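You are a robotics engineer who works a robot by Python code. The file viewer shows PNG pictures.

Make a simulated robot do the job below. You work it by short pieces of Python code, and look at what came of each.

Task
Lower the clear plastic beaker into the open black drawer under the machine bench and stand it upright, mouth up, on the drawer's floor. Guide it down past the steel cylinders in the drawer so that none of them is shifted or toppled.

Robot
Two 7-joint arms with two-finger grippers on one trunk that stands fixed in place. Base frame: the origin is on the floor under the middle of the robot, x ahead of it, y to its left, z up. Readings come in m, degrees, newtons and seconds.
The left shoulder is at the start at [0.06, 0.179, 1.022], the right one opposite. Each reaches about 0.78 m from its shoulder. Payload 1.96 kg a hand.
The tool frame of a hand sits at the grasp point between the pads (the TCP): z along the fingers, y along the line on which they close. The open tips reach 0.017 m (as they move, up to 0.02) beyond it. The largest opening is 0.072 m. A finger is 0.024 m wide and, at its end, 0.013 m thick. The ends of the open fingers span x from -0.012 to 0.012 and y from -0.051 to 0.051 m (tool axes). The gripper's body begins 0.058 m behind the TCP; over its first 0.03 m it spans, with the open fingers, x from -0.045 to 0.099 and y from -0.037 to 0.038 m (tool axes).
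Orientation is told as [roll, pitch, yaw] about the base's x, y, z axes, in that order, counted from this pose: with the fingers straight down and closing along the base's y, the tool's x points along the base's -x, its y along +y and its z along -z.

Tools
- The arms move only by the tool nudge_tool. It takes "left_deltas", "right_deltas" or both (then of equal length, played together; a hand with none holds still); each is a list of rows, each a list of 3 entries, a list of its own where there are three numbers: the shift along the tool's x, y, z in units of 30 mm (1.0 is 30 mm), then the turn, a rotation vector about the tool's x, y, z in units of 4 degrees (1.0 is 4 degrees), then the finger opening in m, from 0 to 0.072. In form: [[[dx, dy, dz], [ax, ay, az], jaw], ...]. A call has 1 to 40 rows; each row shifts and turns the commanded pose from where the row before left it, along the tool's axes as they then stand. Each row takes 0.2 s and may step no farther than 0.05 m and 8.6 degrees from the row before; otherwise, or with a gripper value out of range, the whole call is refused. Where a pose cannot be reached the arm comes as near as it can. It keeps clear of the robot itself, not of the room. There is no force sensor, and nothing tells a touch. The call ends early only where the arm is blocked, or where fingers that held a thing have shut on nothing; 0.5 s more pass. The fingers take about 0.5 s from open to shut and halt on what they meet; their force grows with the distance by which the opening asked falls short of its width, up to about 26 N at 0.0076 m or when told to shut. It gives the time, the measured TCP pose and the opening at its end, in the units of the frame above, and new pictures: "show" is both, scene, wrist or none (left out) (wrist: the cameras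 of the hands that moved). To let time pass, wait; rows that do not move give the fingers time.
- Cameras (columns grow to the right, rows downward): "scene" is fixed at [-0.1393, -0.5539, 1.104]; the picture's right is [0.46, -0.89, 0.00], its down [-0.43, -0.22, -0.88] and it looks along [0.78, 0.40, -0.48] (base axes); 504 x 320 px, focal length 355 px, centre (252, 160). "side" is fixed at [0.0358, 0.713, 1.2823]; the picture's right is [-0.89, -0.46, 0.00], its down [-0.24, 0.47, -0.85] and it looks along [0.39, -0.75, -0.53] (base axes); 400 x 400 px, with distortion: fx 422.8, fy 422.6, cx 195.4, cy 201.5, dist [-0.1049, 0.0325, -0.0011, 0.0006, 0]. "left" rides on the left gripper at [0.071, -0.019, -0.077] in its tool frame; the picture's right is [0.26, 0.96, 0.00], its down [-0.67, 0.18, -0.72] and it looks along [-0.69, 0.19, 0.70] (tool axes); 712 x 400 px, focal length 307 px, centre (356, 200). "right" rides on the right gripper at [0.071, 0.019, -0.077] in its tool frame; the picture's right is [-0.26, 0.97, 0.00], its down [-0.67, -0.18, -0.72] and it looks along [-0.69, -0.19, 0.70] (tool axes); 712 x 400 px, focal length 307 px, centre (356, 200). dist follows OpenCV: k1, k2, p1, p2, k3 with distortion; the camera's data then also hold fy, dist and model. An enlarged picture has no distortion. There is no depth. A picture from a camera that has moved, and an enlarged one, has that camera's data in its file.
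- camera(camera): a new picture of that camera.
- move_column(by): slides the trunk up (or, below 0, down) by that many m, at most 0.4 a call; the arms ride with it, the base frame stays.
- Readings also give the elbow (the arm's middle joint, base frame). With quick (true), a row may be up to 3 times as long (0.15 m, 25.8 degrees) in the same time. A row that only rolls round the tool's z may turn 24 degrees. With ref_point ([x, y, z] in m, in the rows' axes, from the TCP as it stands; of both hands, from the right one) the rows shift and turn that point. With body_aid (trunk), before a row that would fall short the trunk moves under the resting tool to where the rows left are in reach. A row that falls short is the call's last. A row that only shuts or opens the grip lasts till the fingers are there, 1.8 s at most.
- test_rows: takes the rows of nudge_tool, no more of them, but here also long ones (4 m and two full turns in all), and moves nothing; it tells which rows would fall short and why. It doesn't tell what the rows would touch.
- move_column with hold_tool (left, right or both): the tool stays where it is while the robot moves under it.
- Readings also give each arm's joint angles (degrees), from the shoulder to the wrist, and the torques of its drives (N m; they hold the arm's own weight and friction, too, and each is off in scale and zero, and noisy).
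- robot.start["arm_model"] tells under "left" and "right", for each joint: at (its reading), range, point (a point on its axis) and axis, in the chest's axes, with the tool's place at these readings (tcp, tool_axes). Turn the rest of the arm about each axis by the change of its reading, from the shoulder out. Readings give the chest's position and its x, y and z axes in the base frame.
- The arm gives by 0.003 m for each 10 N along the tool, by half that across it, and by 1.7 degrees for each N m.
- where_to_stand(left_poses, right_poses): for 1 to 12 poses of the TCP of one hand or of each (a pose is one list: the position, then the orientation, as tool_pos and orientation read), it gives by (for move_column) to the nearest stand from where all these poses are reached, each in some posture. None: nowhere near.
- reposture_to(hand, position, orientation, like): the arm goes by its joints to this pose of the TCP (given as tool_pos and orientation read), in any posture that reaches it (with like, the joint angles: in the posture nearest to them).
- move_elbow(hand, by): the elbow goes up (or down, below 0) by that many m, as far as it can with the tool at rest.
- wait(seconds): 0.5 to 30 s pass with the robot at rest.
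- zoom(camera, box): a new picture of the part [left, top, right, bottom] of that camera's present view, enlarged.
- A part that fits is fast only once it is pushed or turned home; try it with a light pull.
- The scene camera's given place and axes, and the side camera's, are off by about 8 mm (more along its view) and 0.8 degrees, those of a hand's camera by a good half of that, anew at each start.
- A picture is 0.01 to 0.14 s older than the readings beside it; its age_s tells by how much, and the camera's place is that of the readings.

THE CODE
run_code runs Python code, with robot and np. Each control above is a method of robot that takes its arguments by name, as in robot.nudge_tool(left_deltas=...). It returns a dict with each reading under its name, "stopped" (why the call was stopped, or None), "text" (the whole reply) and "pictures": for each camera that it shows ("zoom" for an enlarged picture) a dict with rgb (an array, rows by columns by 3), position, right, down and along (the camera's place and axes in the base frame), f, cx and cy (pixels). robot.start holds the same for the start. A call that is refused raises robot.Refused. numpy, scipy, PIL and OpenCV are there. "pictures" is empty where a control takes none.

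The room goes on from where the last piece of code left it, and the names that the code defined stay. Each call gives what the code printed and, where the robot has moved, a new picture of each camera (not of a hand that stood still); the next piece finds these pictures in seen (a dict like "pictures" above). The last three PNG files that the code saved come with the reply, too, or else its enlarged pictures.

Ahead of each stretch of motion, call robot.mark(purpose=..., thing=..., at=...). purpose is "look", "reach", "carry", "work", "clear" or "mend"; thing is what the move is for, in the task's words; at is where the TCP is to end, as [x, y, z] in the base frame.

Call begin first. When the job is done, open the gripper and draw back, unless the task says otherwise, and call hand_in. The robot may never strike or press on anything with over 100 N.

Request:
begin()

```text
The code runs in /workdir/runs/start0.
time: 0.0
left_tool_pos: [0.4025, -0.0071, 0.8773]
left_orientation: [0.0, 0.1, 0.0]
left_opening: 0.072
left_joint angles: [-29.5, 22.9, -1.3, 110.6, 0.7, 46.5, 27.8]
left_joint torques: [1.56, -9.38, -0.16, -4.24, 0.05, 0.06, -0.03]
left_elbow: [0.179, 0.1129, 1.2571]
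right_tool_pos: [0.2965, -0.3527, 0.9454]
right_orientation: [0.1, 0.1, 0.0]
right_opening: 0.0717
right_joint angles: [52.1, -3.3, 15.2, 129.9, 1.1, 53.3, -37.6]
right_joint torques: [-0.85, -5.2, -0.79, -5.71, 0.01, 0.01, -0.02]
right_elbow: [0.0791, -0.1879, 1.2893]
trunk travel left (down, up): [-0.567, 0.423]
chest position: [0.0015, -0.0009, 1.0216]
chest axes: [[1.0, 0.0, -0.0012], [0.0, 1.0, 0.0009], [0.0012, -0.0009, 1.0]]
at 0 s; pictures: scene, right, left, side
```

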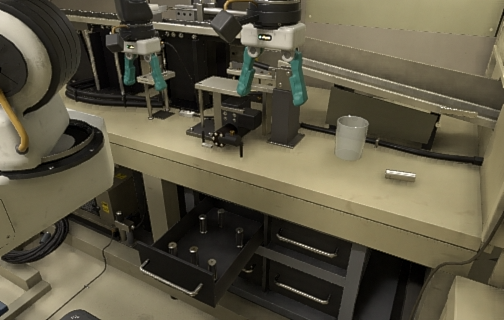

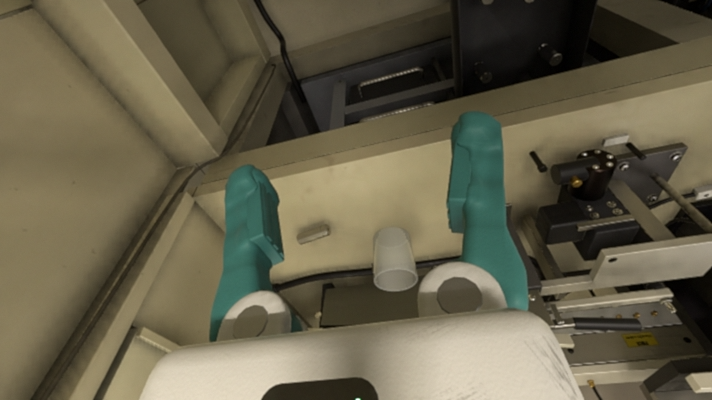

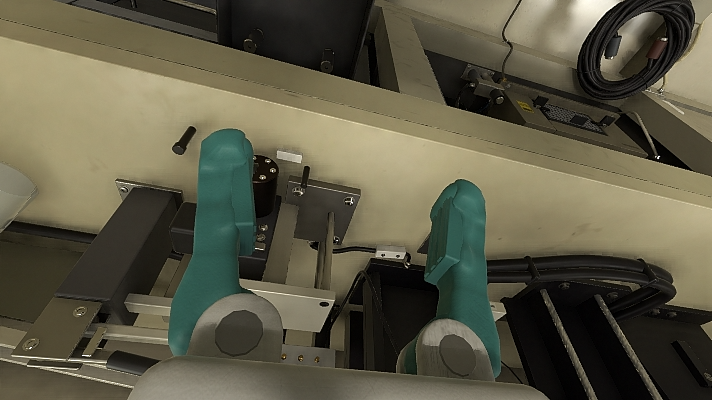

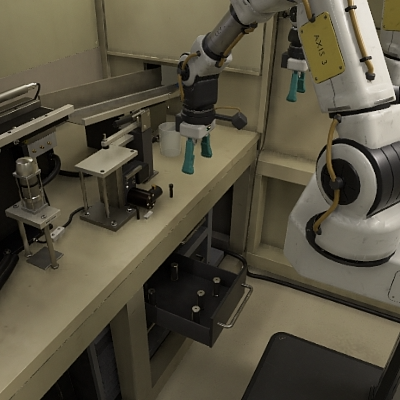

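```python
import json
print(robot.start.keys())
print(robot.start['arm_model'])
for k,v in robot.start['pictures'].items():
    print(k,{a:b for a,b in v.items() if a!='rgb'})
z1=robot.zoom(camera='scene',box=[130,190,280,315])
z2=robot.zoom(camera='side',box=[135,240,265,355])
z3=robot.zoom(camera='scene',box=[310,100,430,190])
for z in (z1,z2,z3): print(z['text'], {a:b for a,b in z['pictures']['zoom'].items() if a!='rgb'}, z['pictures']['zoom']['rgb'].shape)
```

```text
dict_keys(['stopped', 'text', 'time', 'left_tool_pos', 'left_orientation', 'left_opening', 'left_joint angles', 'left_joint torques', 'left_elbow', 'right_tool_pos', 'right_orientation', 'right_opening', 'right_joint angles', 'right_joint torques', 'right_elbow', 'trunk travel left (down, up)', 'chest position', 'chest axes', 'pictures', 'arm_model'])
{'left': {'at': [-29.5, 22.88, -1.34, 110.57, 0.72, 46.55, 27.78], 'range': [[-129.0, 129.0], [-18.0, 155.0], [-147.0, 147.0], [2.0, 147.0], [-164.0, 164.0], [-115.0, 55.0], [-172.0, 172.0]], 'point': [[0.0589, 0.1793, -0.0997], [0.0588, 0.1794, 0.0003], [0.0861, 0.164, 0.075], [0.178, 0.113, 0.2357], [0.2632, 0.0676, 0.1921], [0.4002, -0.0046, 0.0459], [0.4003, -0.0046, -0.0241]], 'axis': [[-0.0012, 0.0009, 1.0], [0.4924, 0.8704, -0.0002], [-0.3374, 0.1907, -0.9218], [0.4735, 0.8807, 0.0089], [-0.6432, 0.3389, 0.6866], [0.466, 0.8848, -0.0003], [-0.0013, 0.001, 1.0]], 'slides': [False, False, False, False, False, False, False], 'tcp': [0.4004, -0.0048, -0.1421], 'tool_axes': [[-1.0, -0.0001, -0.0013], [-0.0001, 1.0, -0.001], [0.0013, -0.001, -1.0]]}, 'right': {'at': [52.08, -3.29, 15.18, 129.88, 1.08, 53.31, -37.56], 'range': [[-129.0, 129.0], [-18.0, 155.0], [-147.0, 147.0], [2.0, 147.0], [-164.0, 164.0], [-115.0, 55.0], [-172.0, 172.0]], 'point': [[0.0589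, -0.1778, -0.0994], [0.0588, -0.1777, 0.0006], [0.0559, -0.1739, 0.0815], [0.0766, -0.1859, 0.272], [0.1571, -0.247, 0.24], [0.2925, -0.3512, 0.113], [0.2926, -0.3512, 0.043]], 'axis': [[0.0012, -0.0009, -1.0], [0.7888, 0.6146, 0.0004], [-0.0364, 0.0461, 0.9983], [0.6006, 0.7994, -0.015], [0.6363, -0.4893, -0.5965], [0.6097, 0.7927, 0.0002], [0.0012, -0.0007, -1.0]], 'slides': [False, False, False, False, False, False, False], 'tcp': [0.2928, -0.3513, -0.075], 'tool_axes': [[-1.0, 0.0, -0.0012], [0.0, 1.0, -0.0007], [0.0012, -0.0007, -1.0]]}}
scene {'position': array([-0.1393, -0.5539,  1.104 ]), 'right': array([ 0.4607, -0.8875,  0.    ]), 'down': array([-0.4293, -0.2229, -0.8752]), 'along': array([ 0.7768,  0.4032, -0.4837]), 'f': 355.4, 'cx': 252.0, 'cy': 160.0, 'age_s': 0.088}
right {'position': array([ 0.2238, -0.333 ,  1.0232]), 'right': array([2.620e-01, 9.651e-01, 8.000e-04]), 'down': array([ 0.6746, -0.1837,  0.715 ]), 'along': array([ 0.6901, -0.1867, -0.6992]), 'f': 306.9, 'cx': 356.0, 'cy': 200.0, 'age_s': 0.038}
left {'position': array([ 0.3314, -0.0247,  0.9535]), 'right': array([-2.622e-01,  9.650e-01, -3.000e-04]), 'down': array([0.6743, 0.1835, 0.7153]), 'along': array([ 0.6903,  0.1873, -0.6988]), 'f': 306.9, 'cx': 356.0, 'cy': 200.0, 'age_s': 0.017}
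side {'position': array([0.0358, 0.713 , 1.2823]), 'right': array([-0.8887, -0.4586,  0.    ]), 'down': array([-0.2435,  0.472 , -0.8473]), 'along': array([ 0.3886, -0.753 , -0.5311]), 'f': 422.8, 'cx': 195.4, 'cy': 201.5, 'fy': 422.6, 'dist': array([-0.1049,  0.0325, -0.0011,  0.0006,  0.    ]), 'model': 'radial', 'age_s': 0.054}
2.56 times; it has an f, cx and cy of its own {'position': array([-0.1393, -0.5539,  1.104 ]), 'right': array([ 0.4607, -0.8875,  0.    ]), 'down': array([-0.4293, -0.2229, -0.8752]), 'along': array([ 0.7768,  0.4032, -0.4837]), 'f': 909.8, 'cx': 372.3, 'cy': -76.8, 'age_s': 0.088} (320, 504, 3)
3.03 times; it has an f, cx and cy of its own {'position': array([0.0358, 0.713 , 1.2823]), 'right': array([-0.8887, -0.4586,  0.    ]), 'down': array([-0.2435,  0.472 , -0.8473]), 'along': array([ 0.3886, -0.753 , -0.5311]), 'f': 1279.2, 'cx': 185.9, 'cy': -94.8, 'age_s': 0.054} (400, 400, 3)
3.56 times; it has an f, cx and cy of its own {'position': array([-0.1393, -0.5539,  1.104 ]), 'right': array([ 0.4607, -0.8875,  0.    ]), 'down': array([-0.4293, -0.2229, -0.8752]), 'along': array([ 0.7768,  0.4032, -0.4837]), 'f': 1263.7, 'cx': -167.6, 'cy': 213.3, 'age_s': 0.088} (320, 504, 3)
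at 0 s; pictures: 002_zoom.png, 003_zoom.png, 004_zoom.png
```

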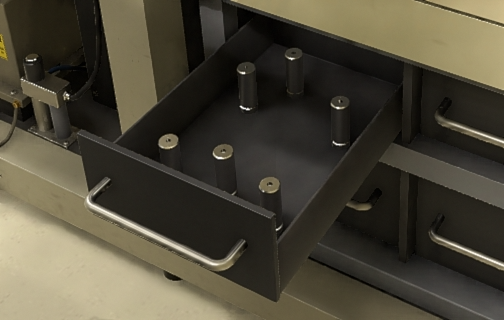

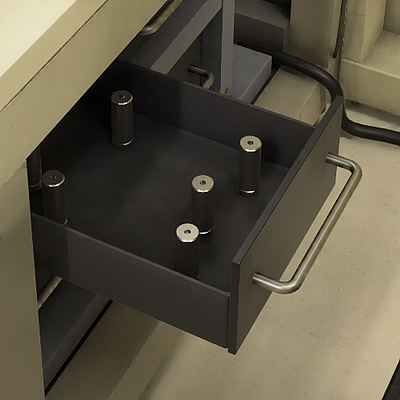

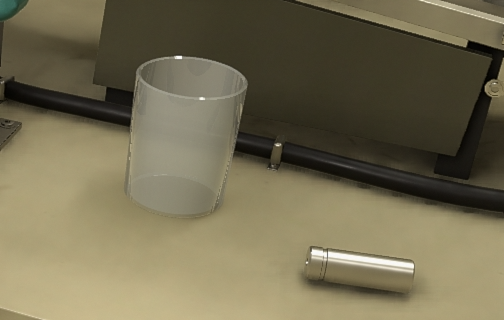

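```python
from PIL import Image, ImageDraw
import cv2
def ray(p,u,v):
    x=(u-p['cx'])/p['f']; y=(v-p['cy'])/p.get('fy',p['f'])
    if 'dist' in p and p['dist'] is not None:
        K=np.array([[p['f'],0,p['cx']],[0,p.get('fy',p['f']),p['cy']],[0,0,1]])
        x,y=cv2.undistortPoints(np.array([[[u,v]]],float),K,np.array(p['dist']))[0,0]
    d=np.array(p['along'])+x*np.array(p['right'])+y*np.array(p['down'])
    return np.array(p['position']),d/np.linalg.norm(d)
def proj(p,X):
    X=np.atleast_2d(X)-np.array(p['position'])
    z=X@p['along']; x=X@p['right']/z; y=X@p['down']/z
    if 'dist' in p and p['dist'] is not None:
        k1,k2,p1,p2,k3=p['dist']; r2=x*x+y*y; s=1+k1*r2+k2*r2*r2+k3*r2**3
        x,y=x*s+2*p1*x*y+p2*(r2+2*x*x), y*s+p1*(r2+2*y*y)+2*p2*x*y
    return np.c_[p['cx']+p['f']*x,p['cy']+p.get('fy',p['f'])*y]
def tri(*obs):
    A=np.zeros((3,3));b=np.zeros(3);rs=[]
    for p,u,v in obs:
        o,d=ray(p,u,v);M=np.eye(3)-np.outer(d,d);A+=M;b+=M@o;rs.append((o,M))
    X=np.linalg.solve(A,b)
    return X.round(4),[round(float(np.linalg.norm(M@(X-o))),4) for o,M in rs]
def onz(p,u,v,z):
    o,d=ray(p,u,v);return (o+d*(z-o[2])/d[2]).round(4)
def save(p,name,s=2,gamma=1.0):
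    im=p['rgb'] if isinstance(p,dict) else p
    im=(255*(im/255.)**gamma).astype(np.uint8)
    Image.fromarray(im).resize((int(im.shape[1]*s),int(im.shape[0]*s)),Image.BICUBIC).save(name)
def Z(cam,box): return robot.zoom(camera=cam,box=box)['pictures']['zoom']
S0=robot.start['pictures']
Zs=z1['pictures']['zoom'];Zd=z2['pictures']['zoom'];Zb=z3['pictures']['zoom']
Zb2=Z('side',[140,105,206,171])
Zb3=Z('right',[340,215,450,305])
Zb1=Z('scene',[310,110,394,166])
save(Zb1,'a.png');save(Zb2,'b.png');save(Zb3,'c.png')
```

```text
at 0 s; pictures: a.png, b.png, c.png
```

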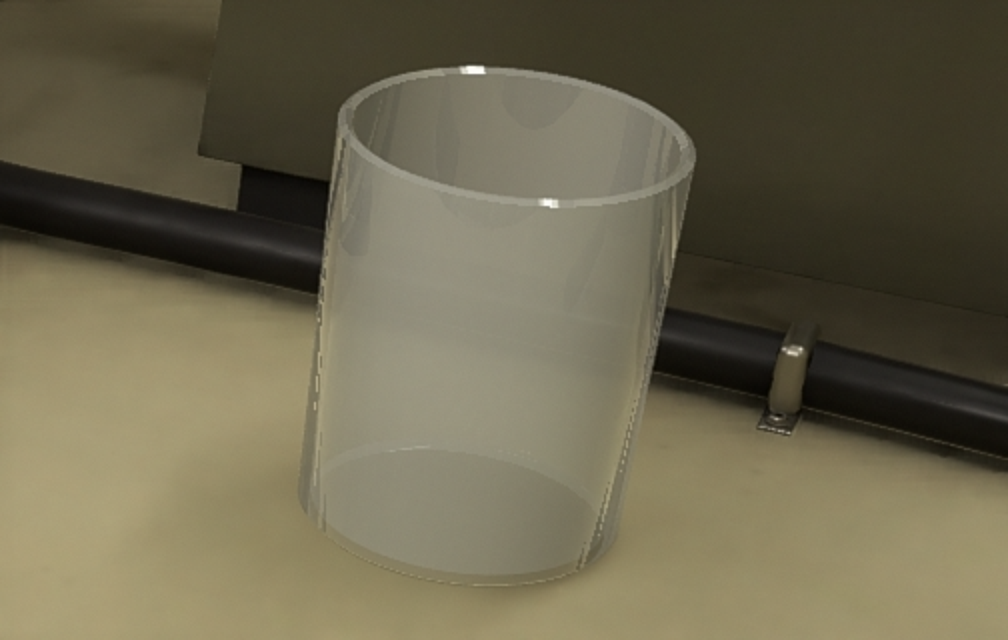

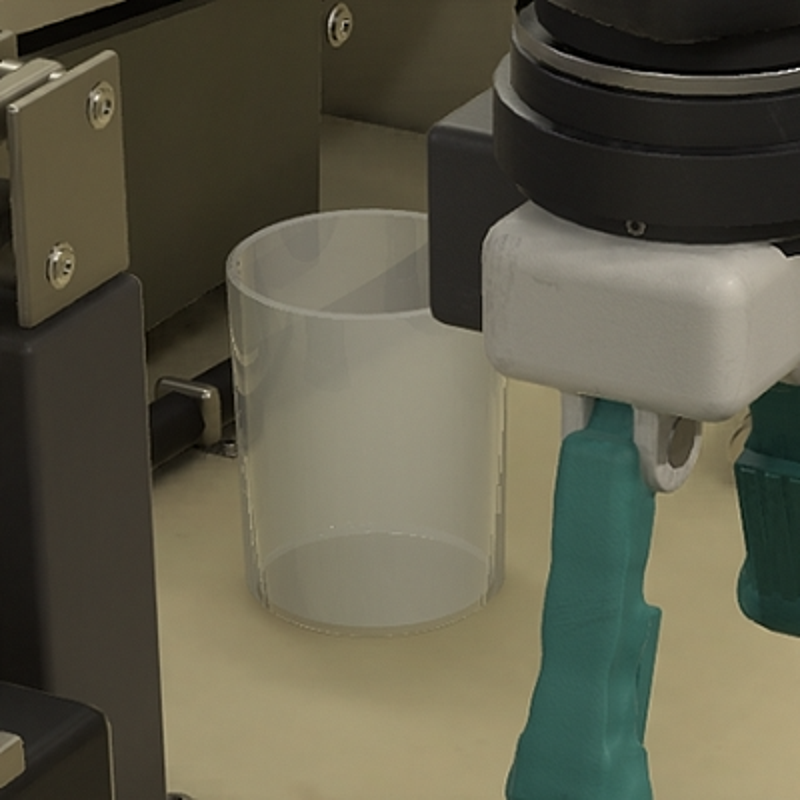

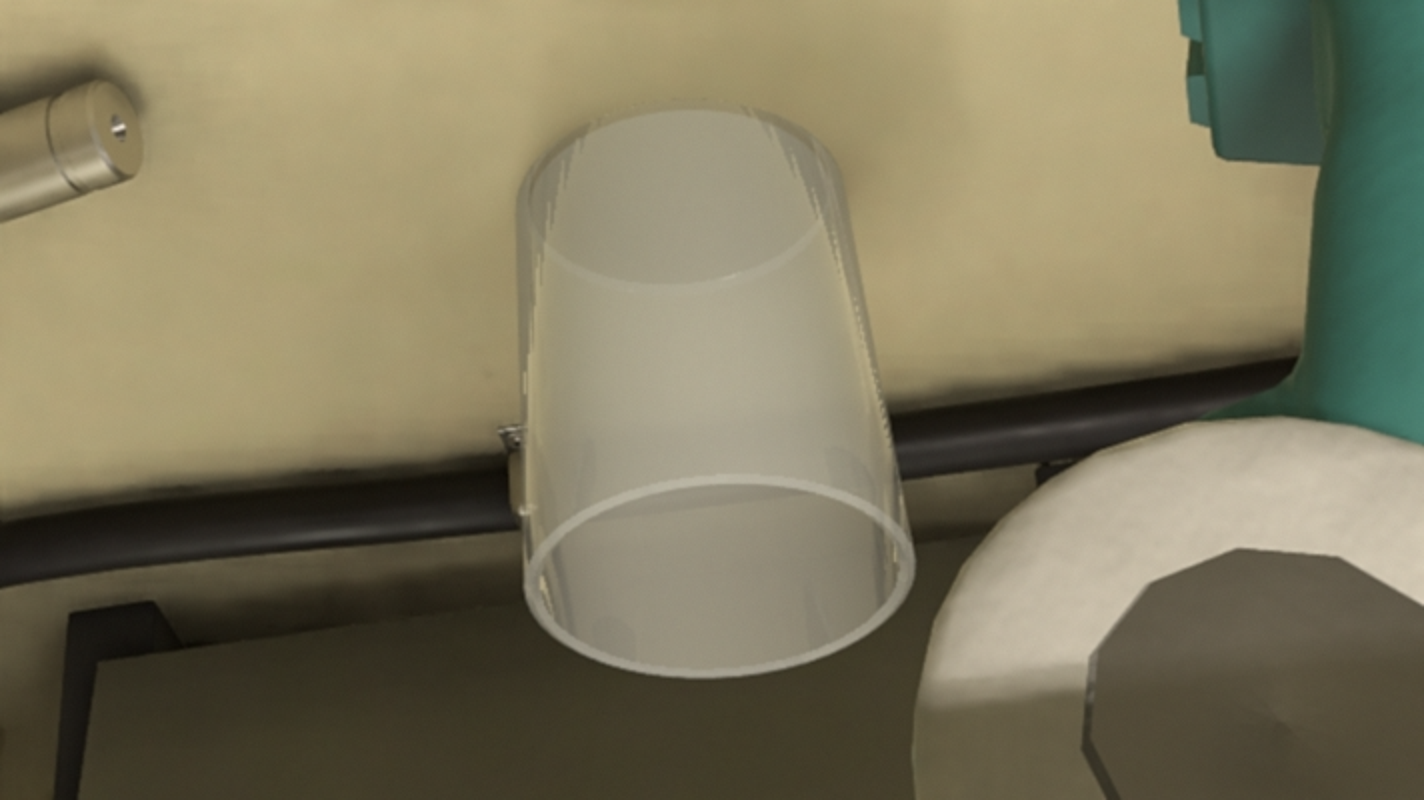

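```python
print('top',tri((Zb1,517/2,137/2),(Zb2,369/2,265/2),(Zb3,719/2,577/2)))
print('top',tri((Zb1,517/2,137/2),(Zb3,719/2,577/2)))
print('top',tri((Zb2,369/2,265/2),(Zb3,719/2,577/2)))
print('bot',tri((Zb1,459/2,518/2),(Zb2,376/2,585/2),(Zb3,682/2,192/2)))
T=tri((Zb1,517/2,137/2),(Zb2,369/2,265/2),(Zb3,719/2,577/2))[0]
for p,w in((Zb1,360/2),(Zb2,285/2),(Zb3,391/2)):
    print(w/p['f']*((T-p['position'])@p['along']))
# cylinders: tops
pairs={'A':((168,141),(187,232)),'B':((222,151),(203,183)),'C':((269,184),(250,143)),'D':((340,102),(121,97)),'E':((246,67),(53,178))}
for k,(a,b) in pairs.items(): print(k,tri((Zs,*a),(Zd,*b)))
Zr=Z('right',[440,0,620,110]);Zl=Z('left',[200,0,390,100])
save(Zr,'a.png',2,0.6);save(Zl,'b.png',2,0.6)
Zs2=Z('scene',[130,195,280,310]);save(Zs2,'c.png',3,0.6)
```

```text
top (array([ 0.6997, -0.3958,  0.7579]), [0.0051, 0.0028, 0.0074])
top (array([ 0.7147, -0.3948,  0.7492]), [0.0056, 0.0056])
top (array([ 0.6947, -0.3905,  0.7595]), [0.0042, 0.0042])
bot (array([ 0.7004, -0.3953,  0.6637]), [0.0052, 0.002, 0.0069])
0.0782510927175144
0.07693725292311326
0.0753393233174487
A (array([ 0.4145, -0.0164,  0.4242]), [0.0046, 0.0046])
B (array([ 0.4286, -0.0773,  0.4248]), [0.0042, 0.0042])
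C (array([ 0.4122, -0.1473,  0.4244]), [0.0039, 0.0039])
D (array([ 0.5574, -0.1491,  0.424 ]), [0.0032, 0.0032])
E (array([ 0.5581, -0.019 ,  0.4248]), [0.0049, 0.0049])
at 0 s; pictures: a.png, b.png, c.png
```

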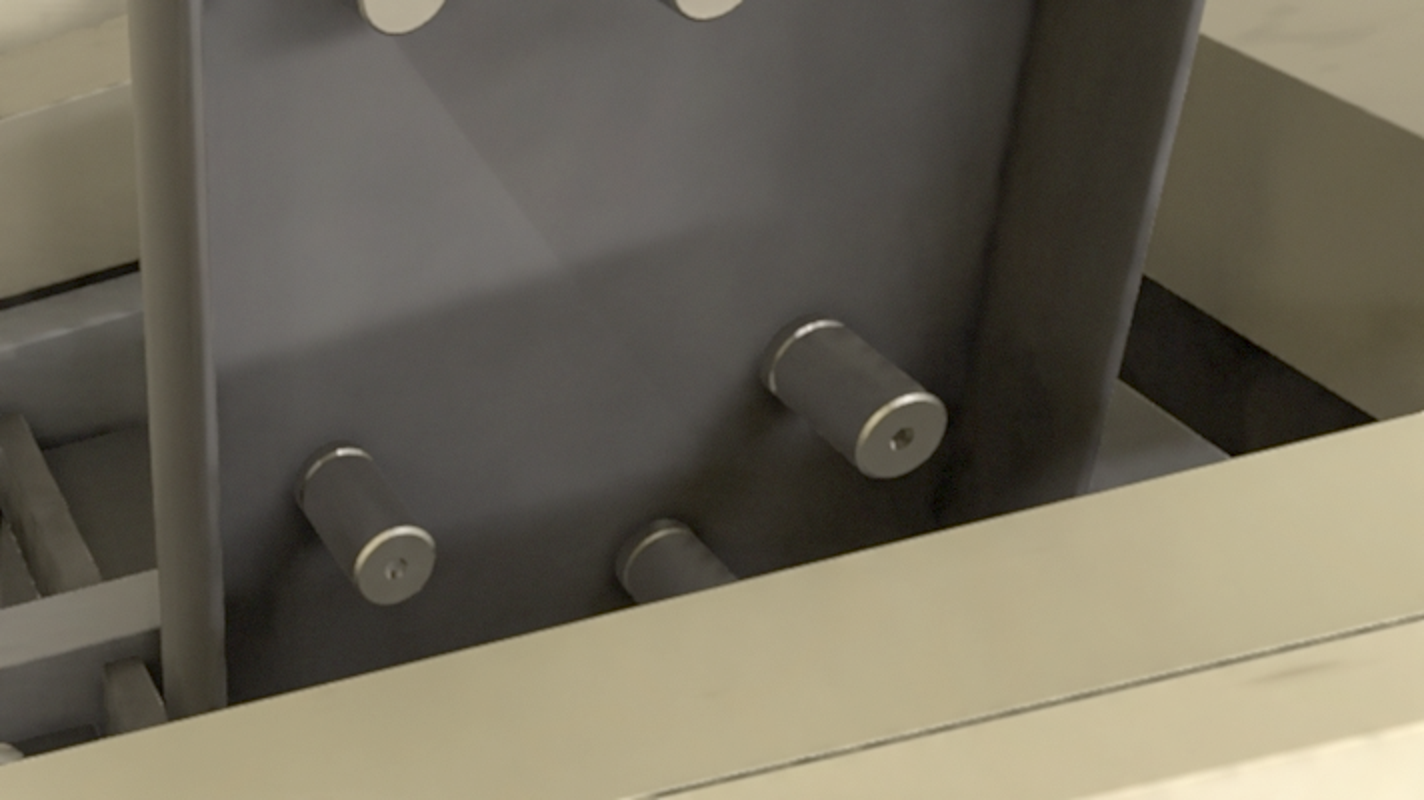

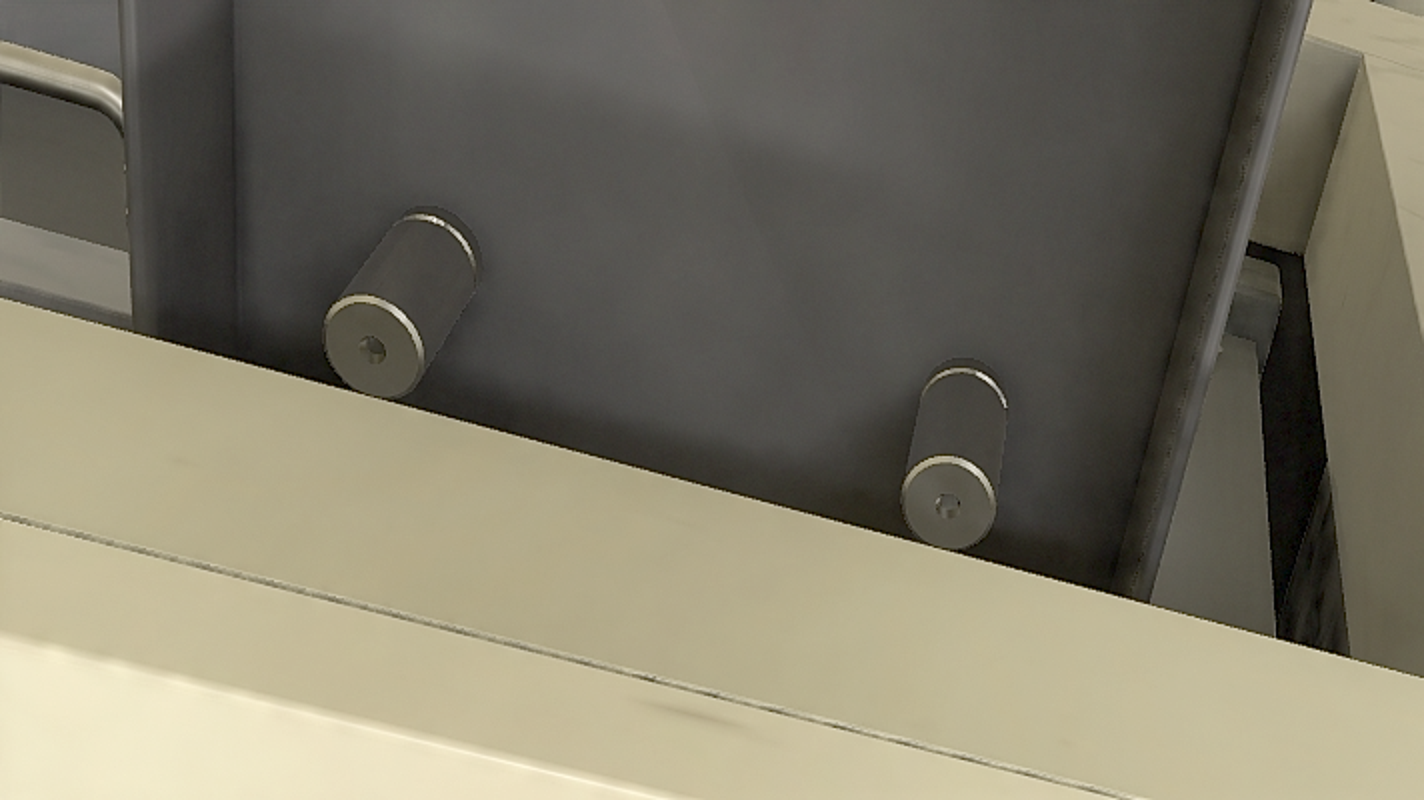

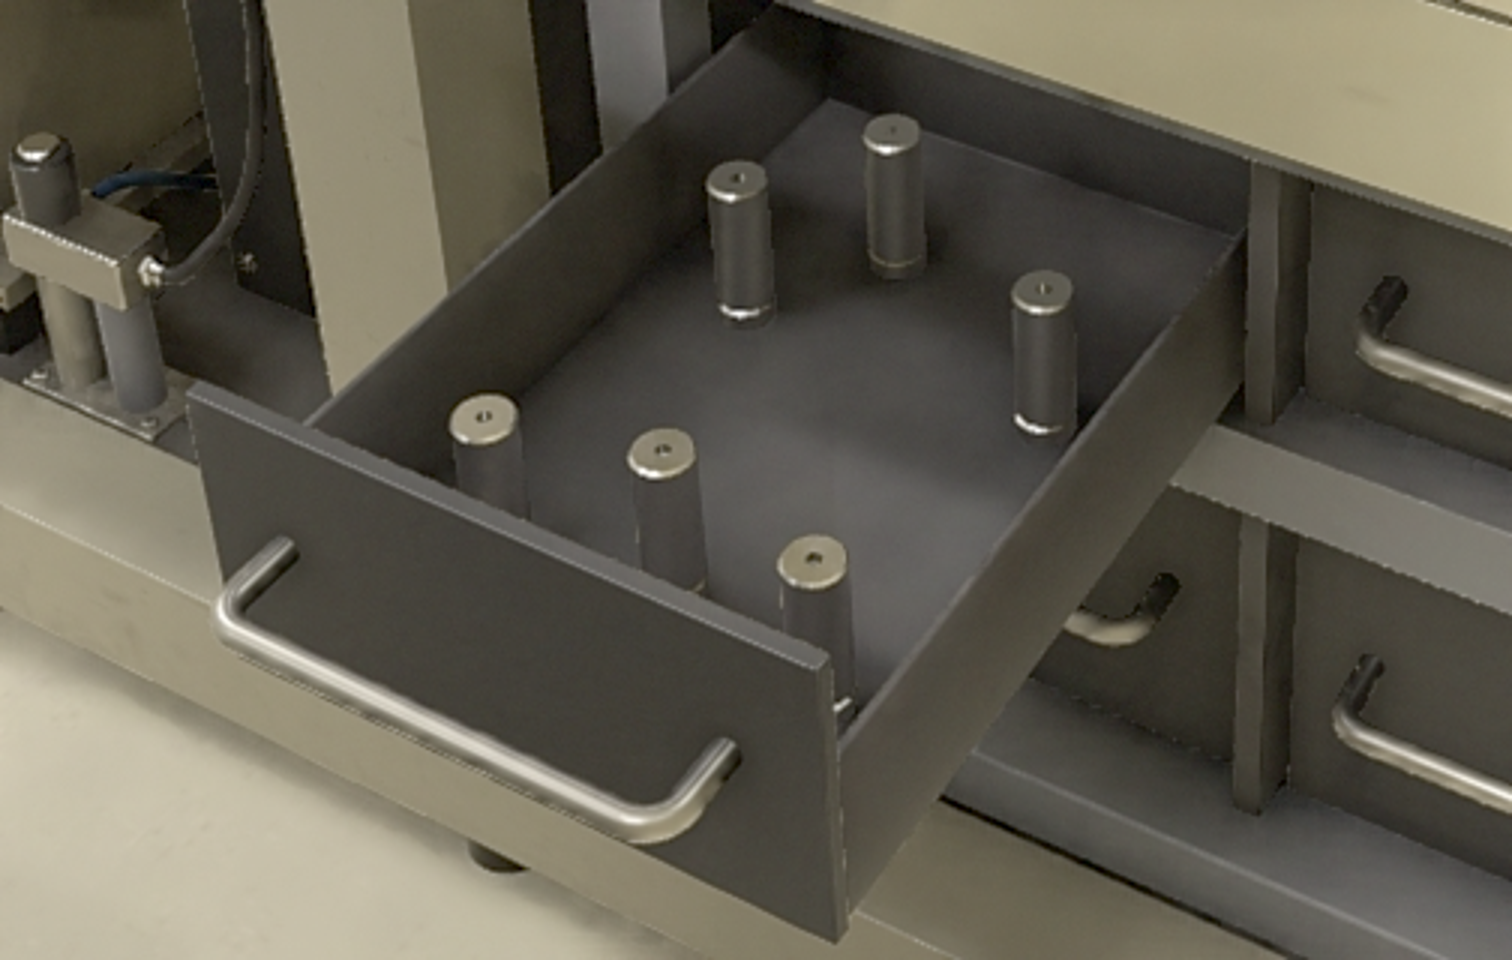

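```python
save(S0['scene'],'a.png',3,0.8);save(S0['side'],'b.png',3,0.8);save(S0['right'],'c.png',2,0.8)
```

```text
at 0 s; pictures: a.png, b.png, c.png
```

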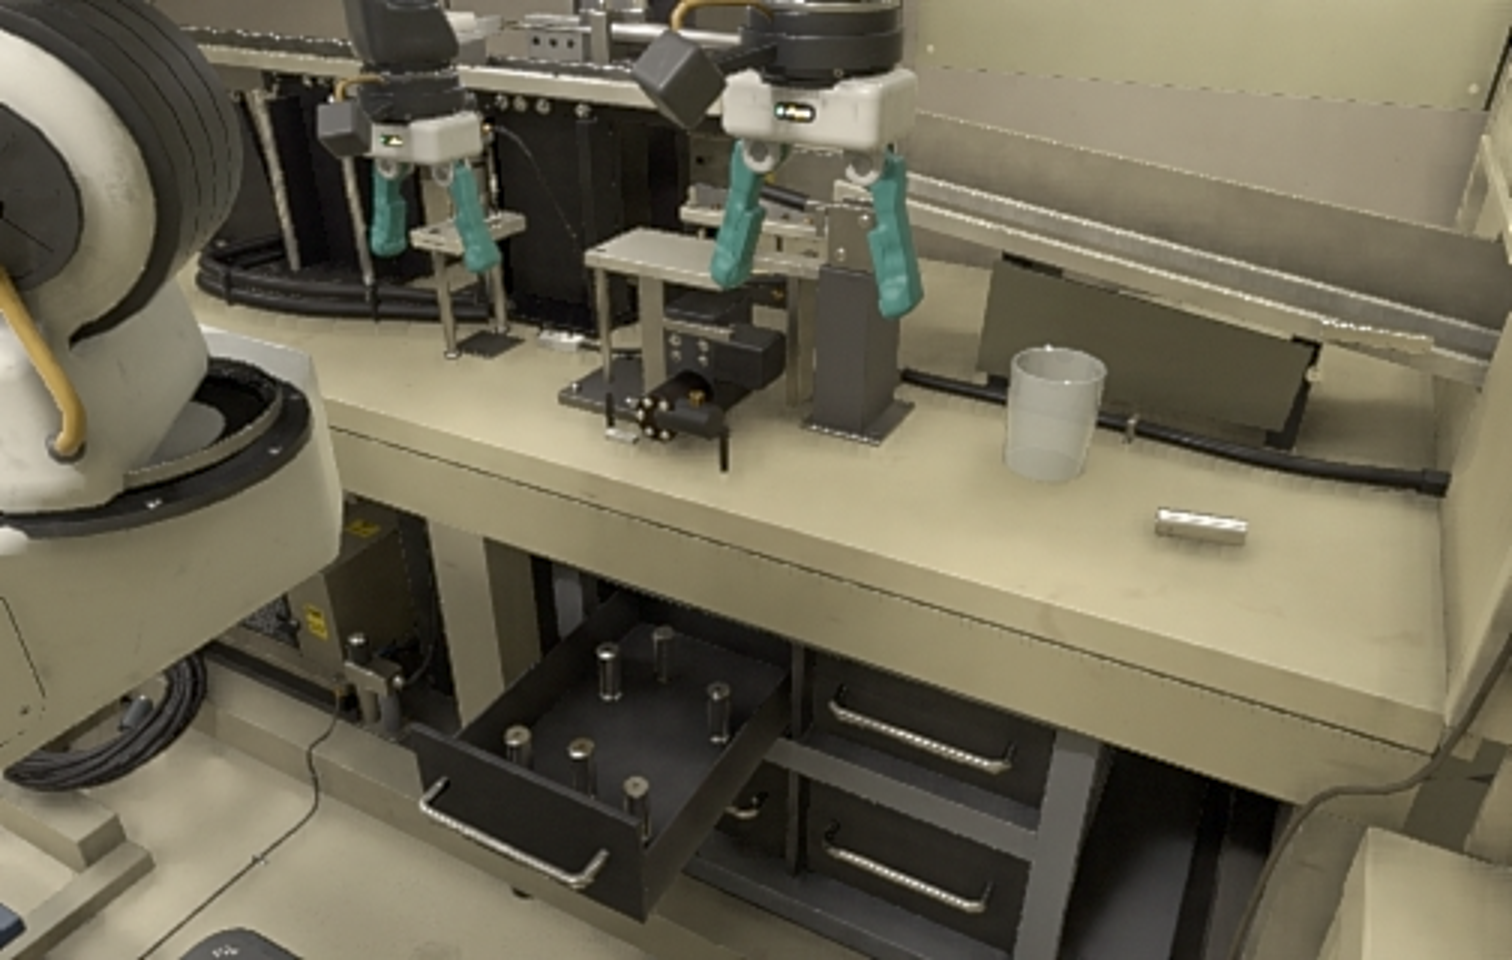

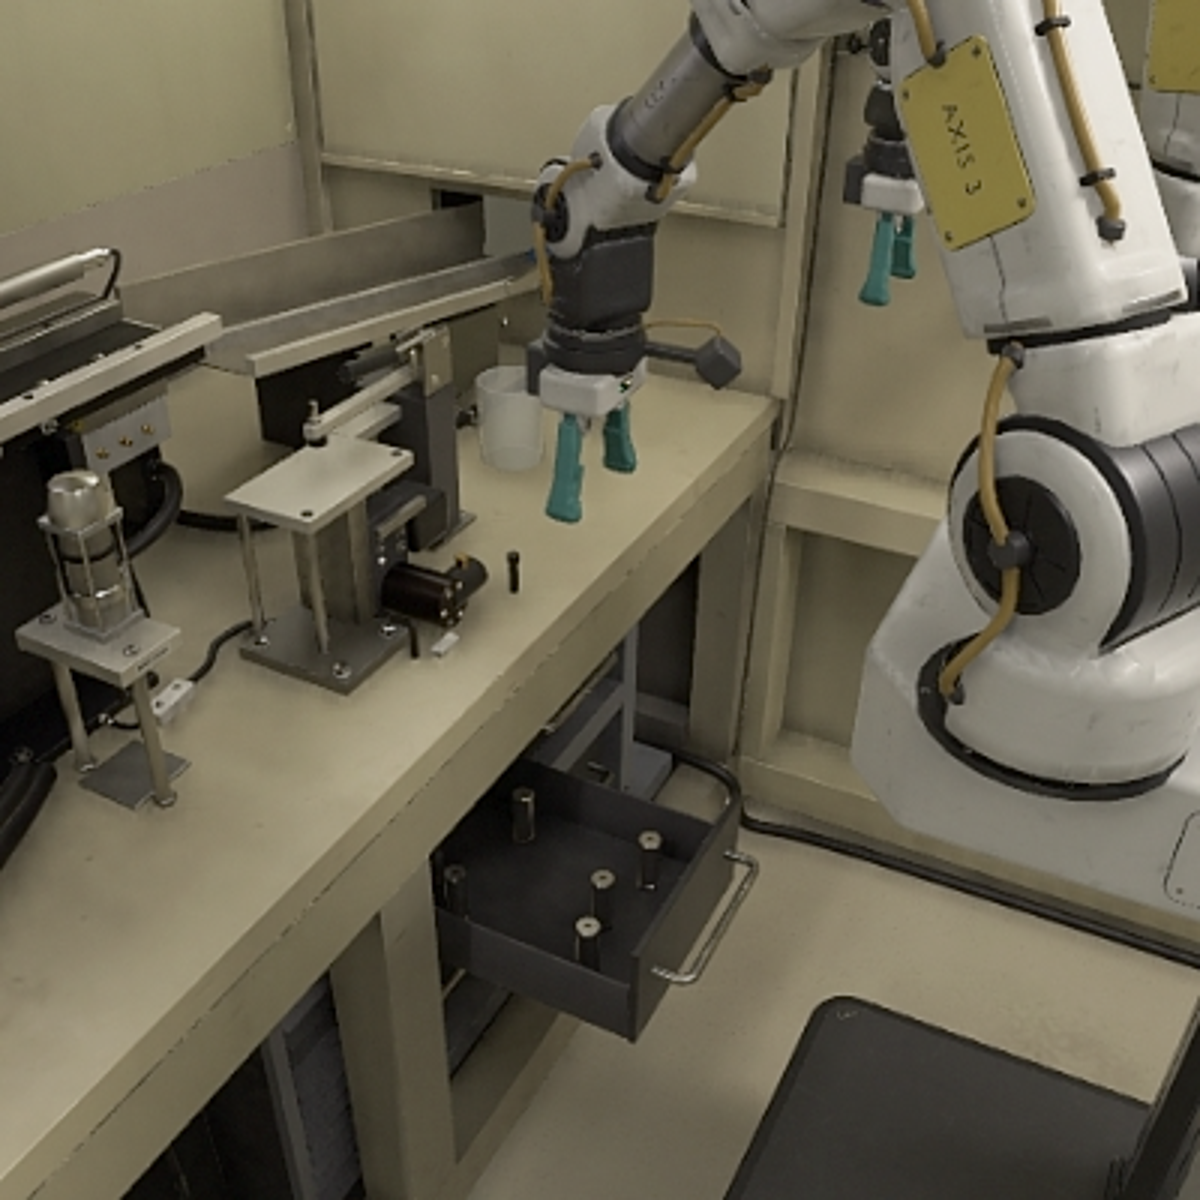

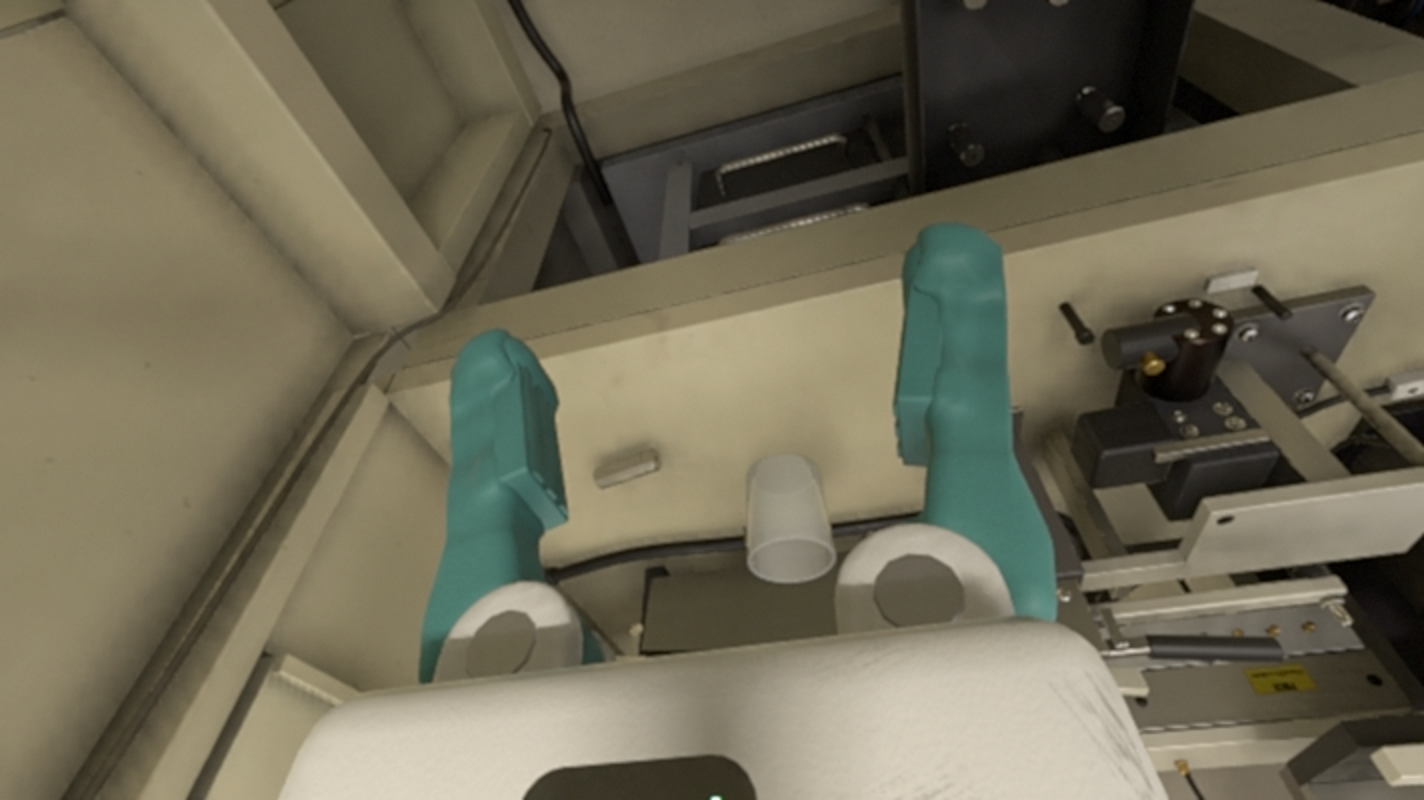

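```python
Fs=Z('scene',[175,70,315,165]);Fd=Z('side',[70,135,185,240]);Fr=Z('right',[515,125,712,295]);Fl=Z('left',[160,115,380,335])
save(Fs,'a.png',3,0.8);save(Fd,'b.png',3,0.8);save(Fr,'c.png',2,0.8)
```

```text
at 0 s; pictures: a.png, b.png, c.png
```

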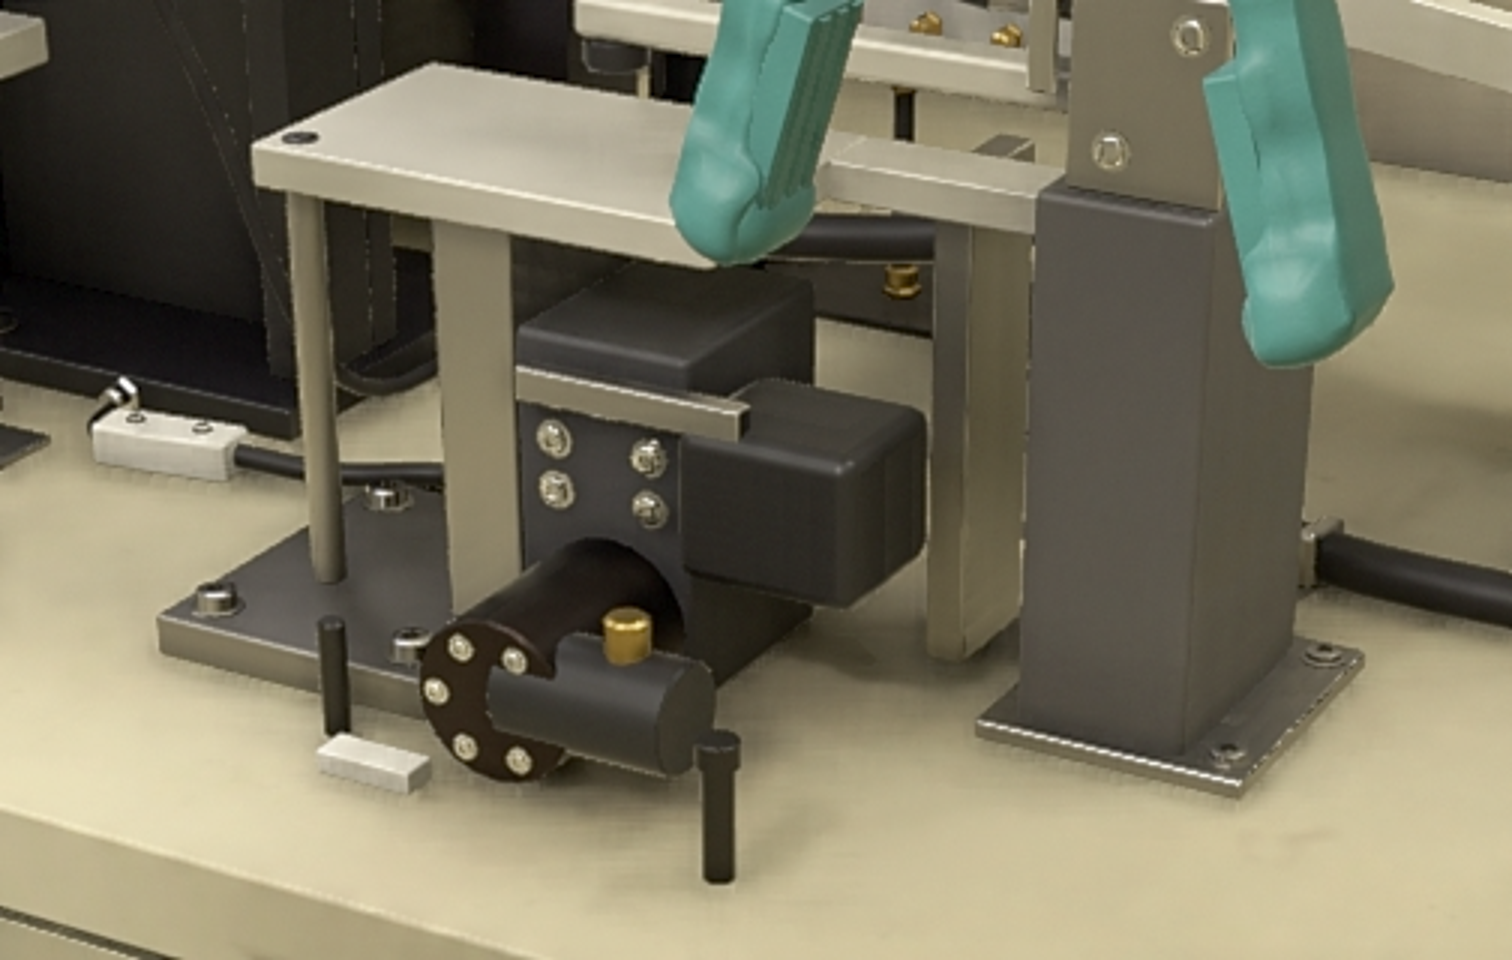

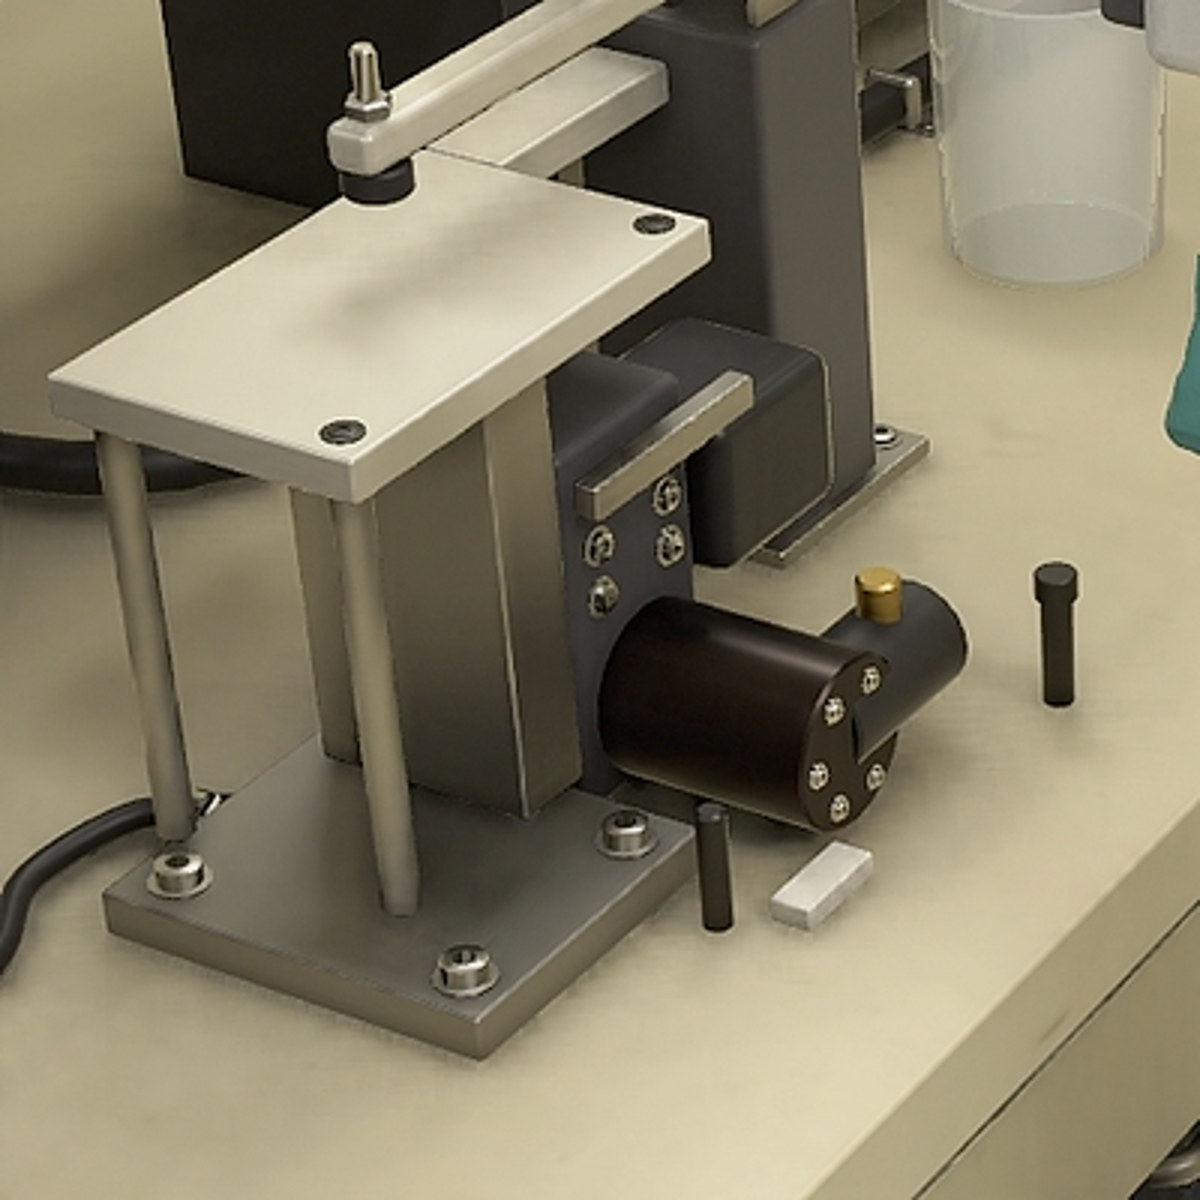

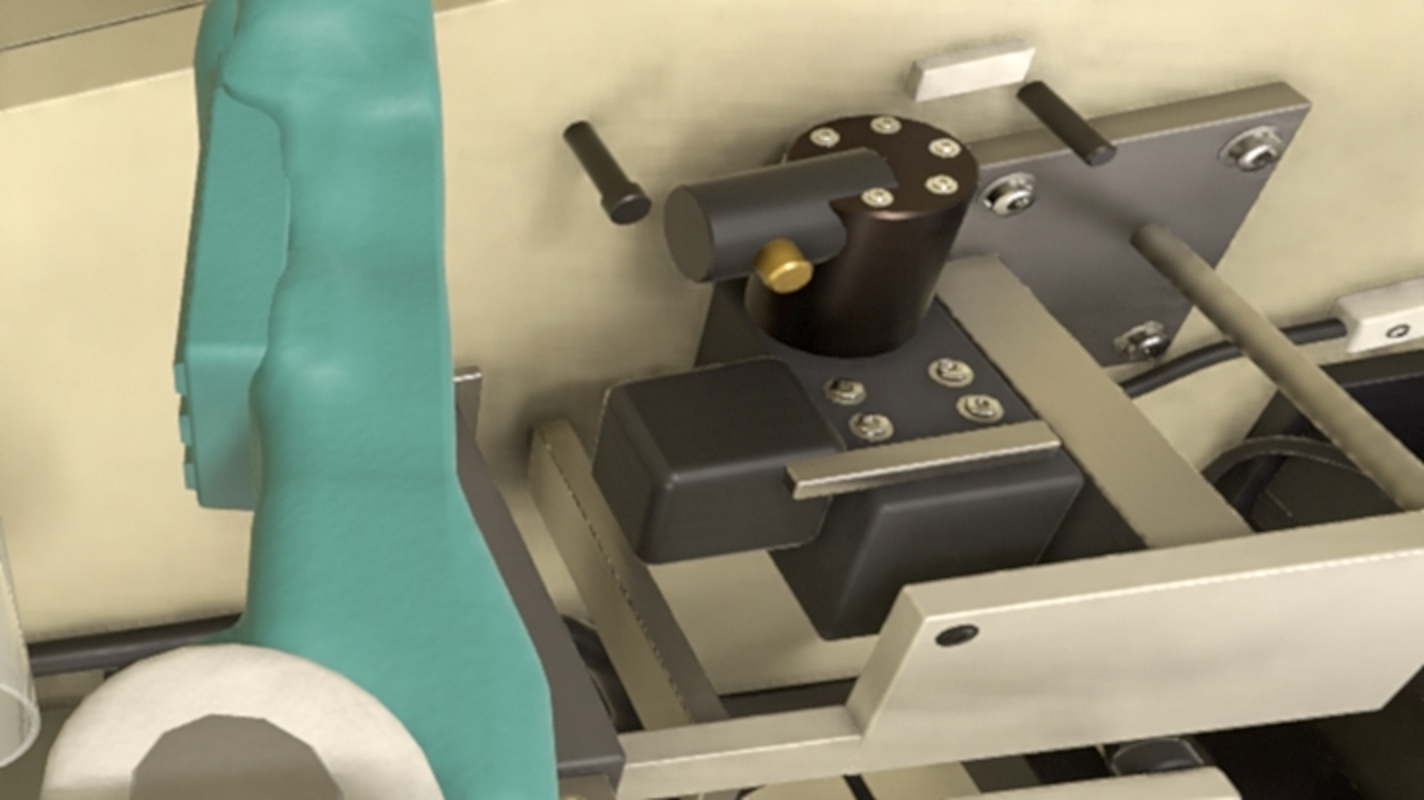

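```python
save(Fl,'a.png',2,0.8);save(Zd,'b.png',3,0.6);save(S0['left'],'c.png',2,0.8)
```

```text
at 0 s; pictures: a.png, b.png, c.png
```

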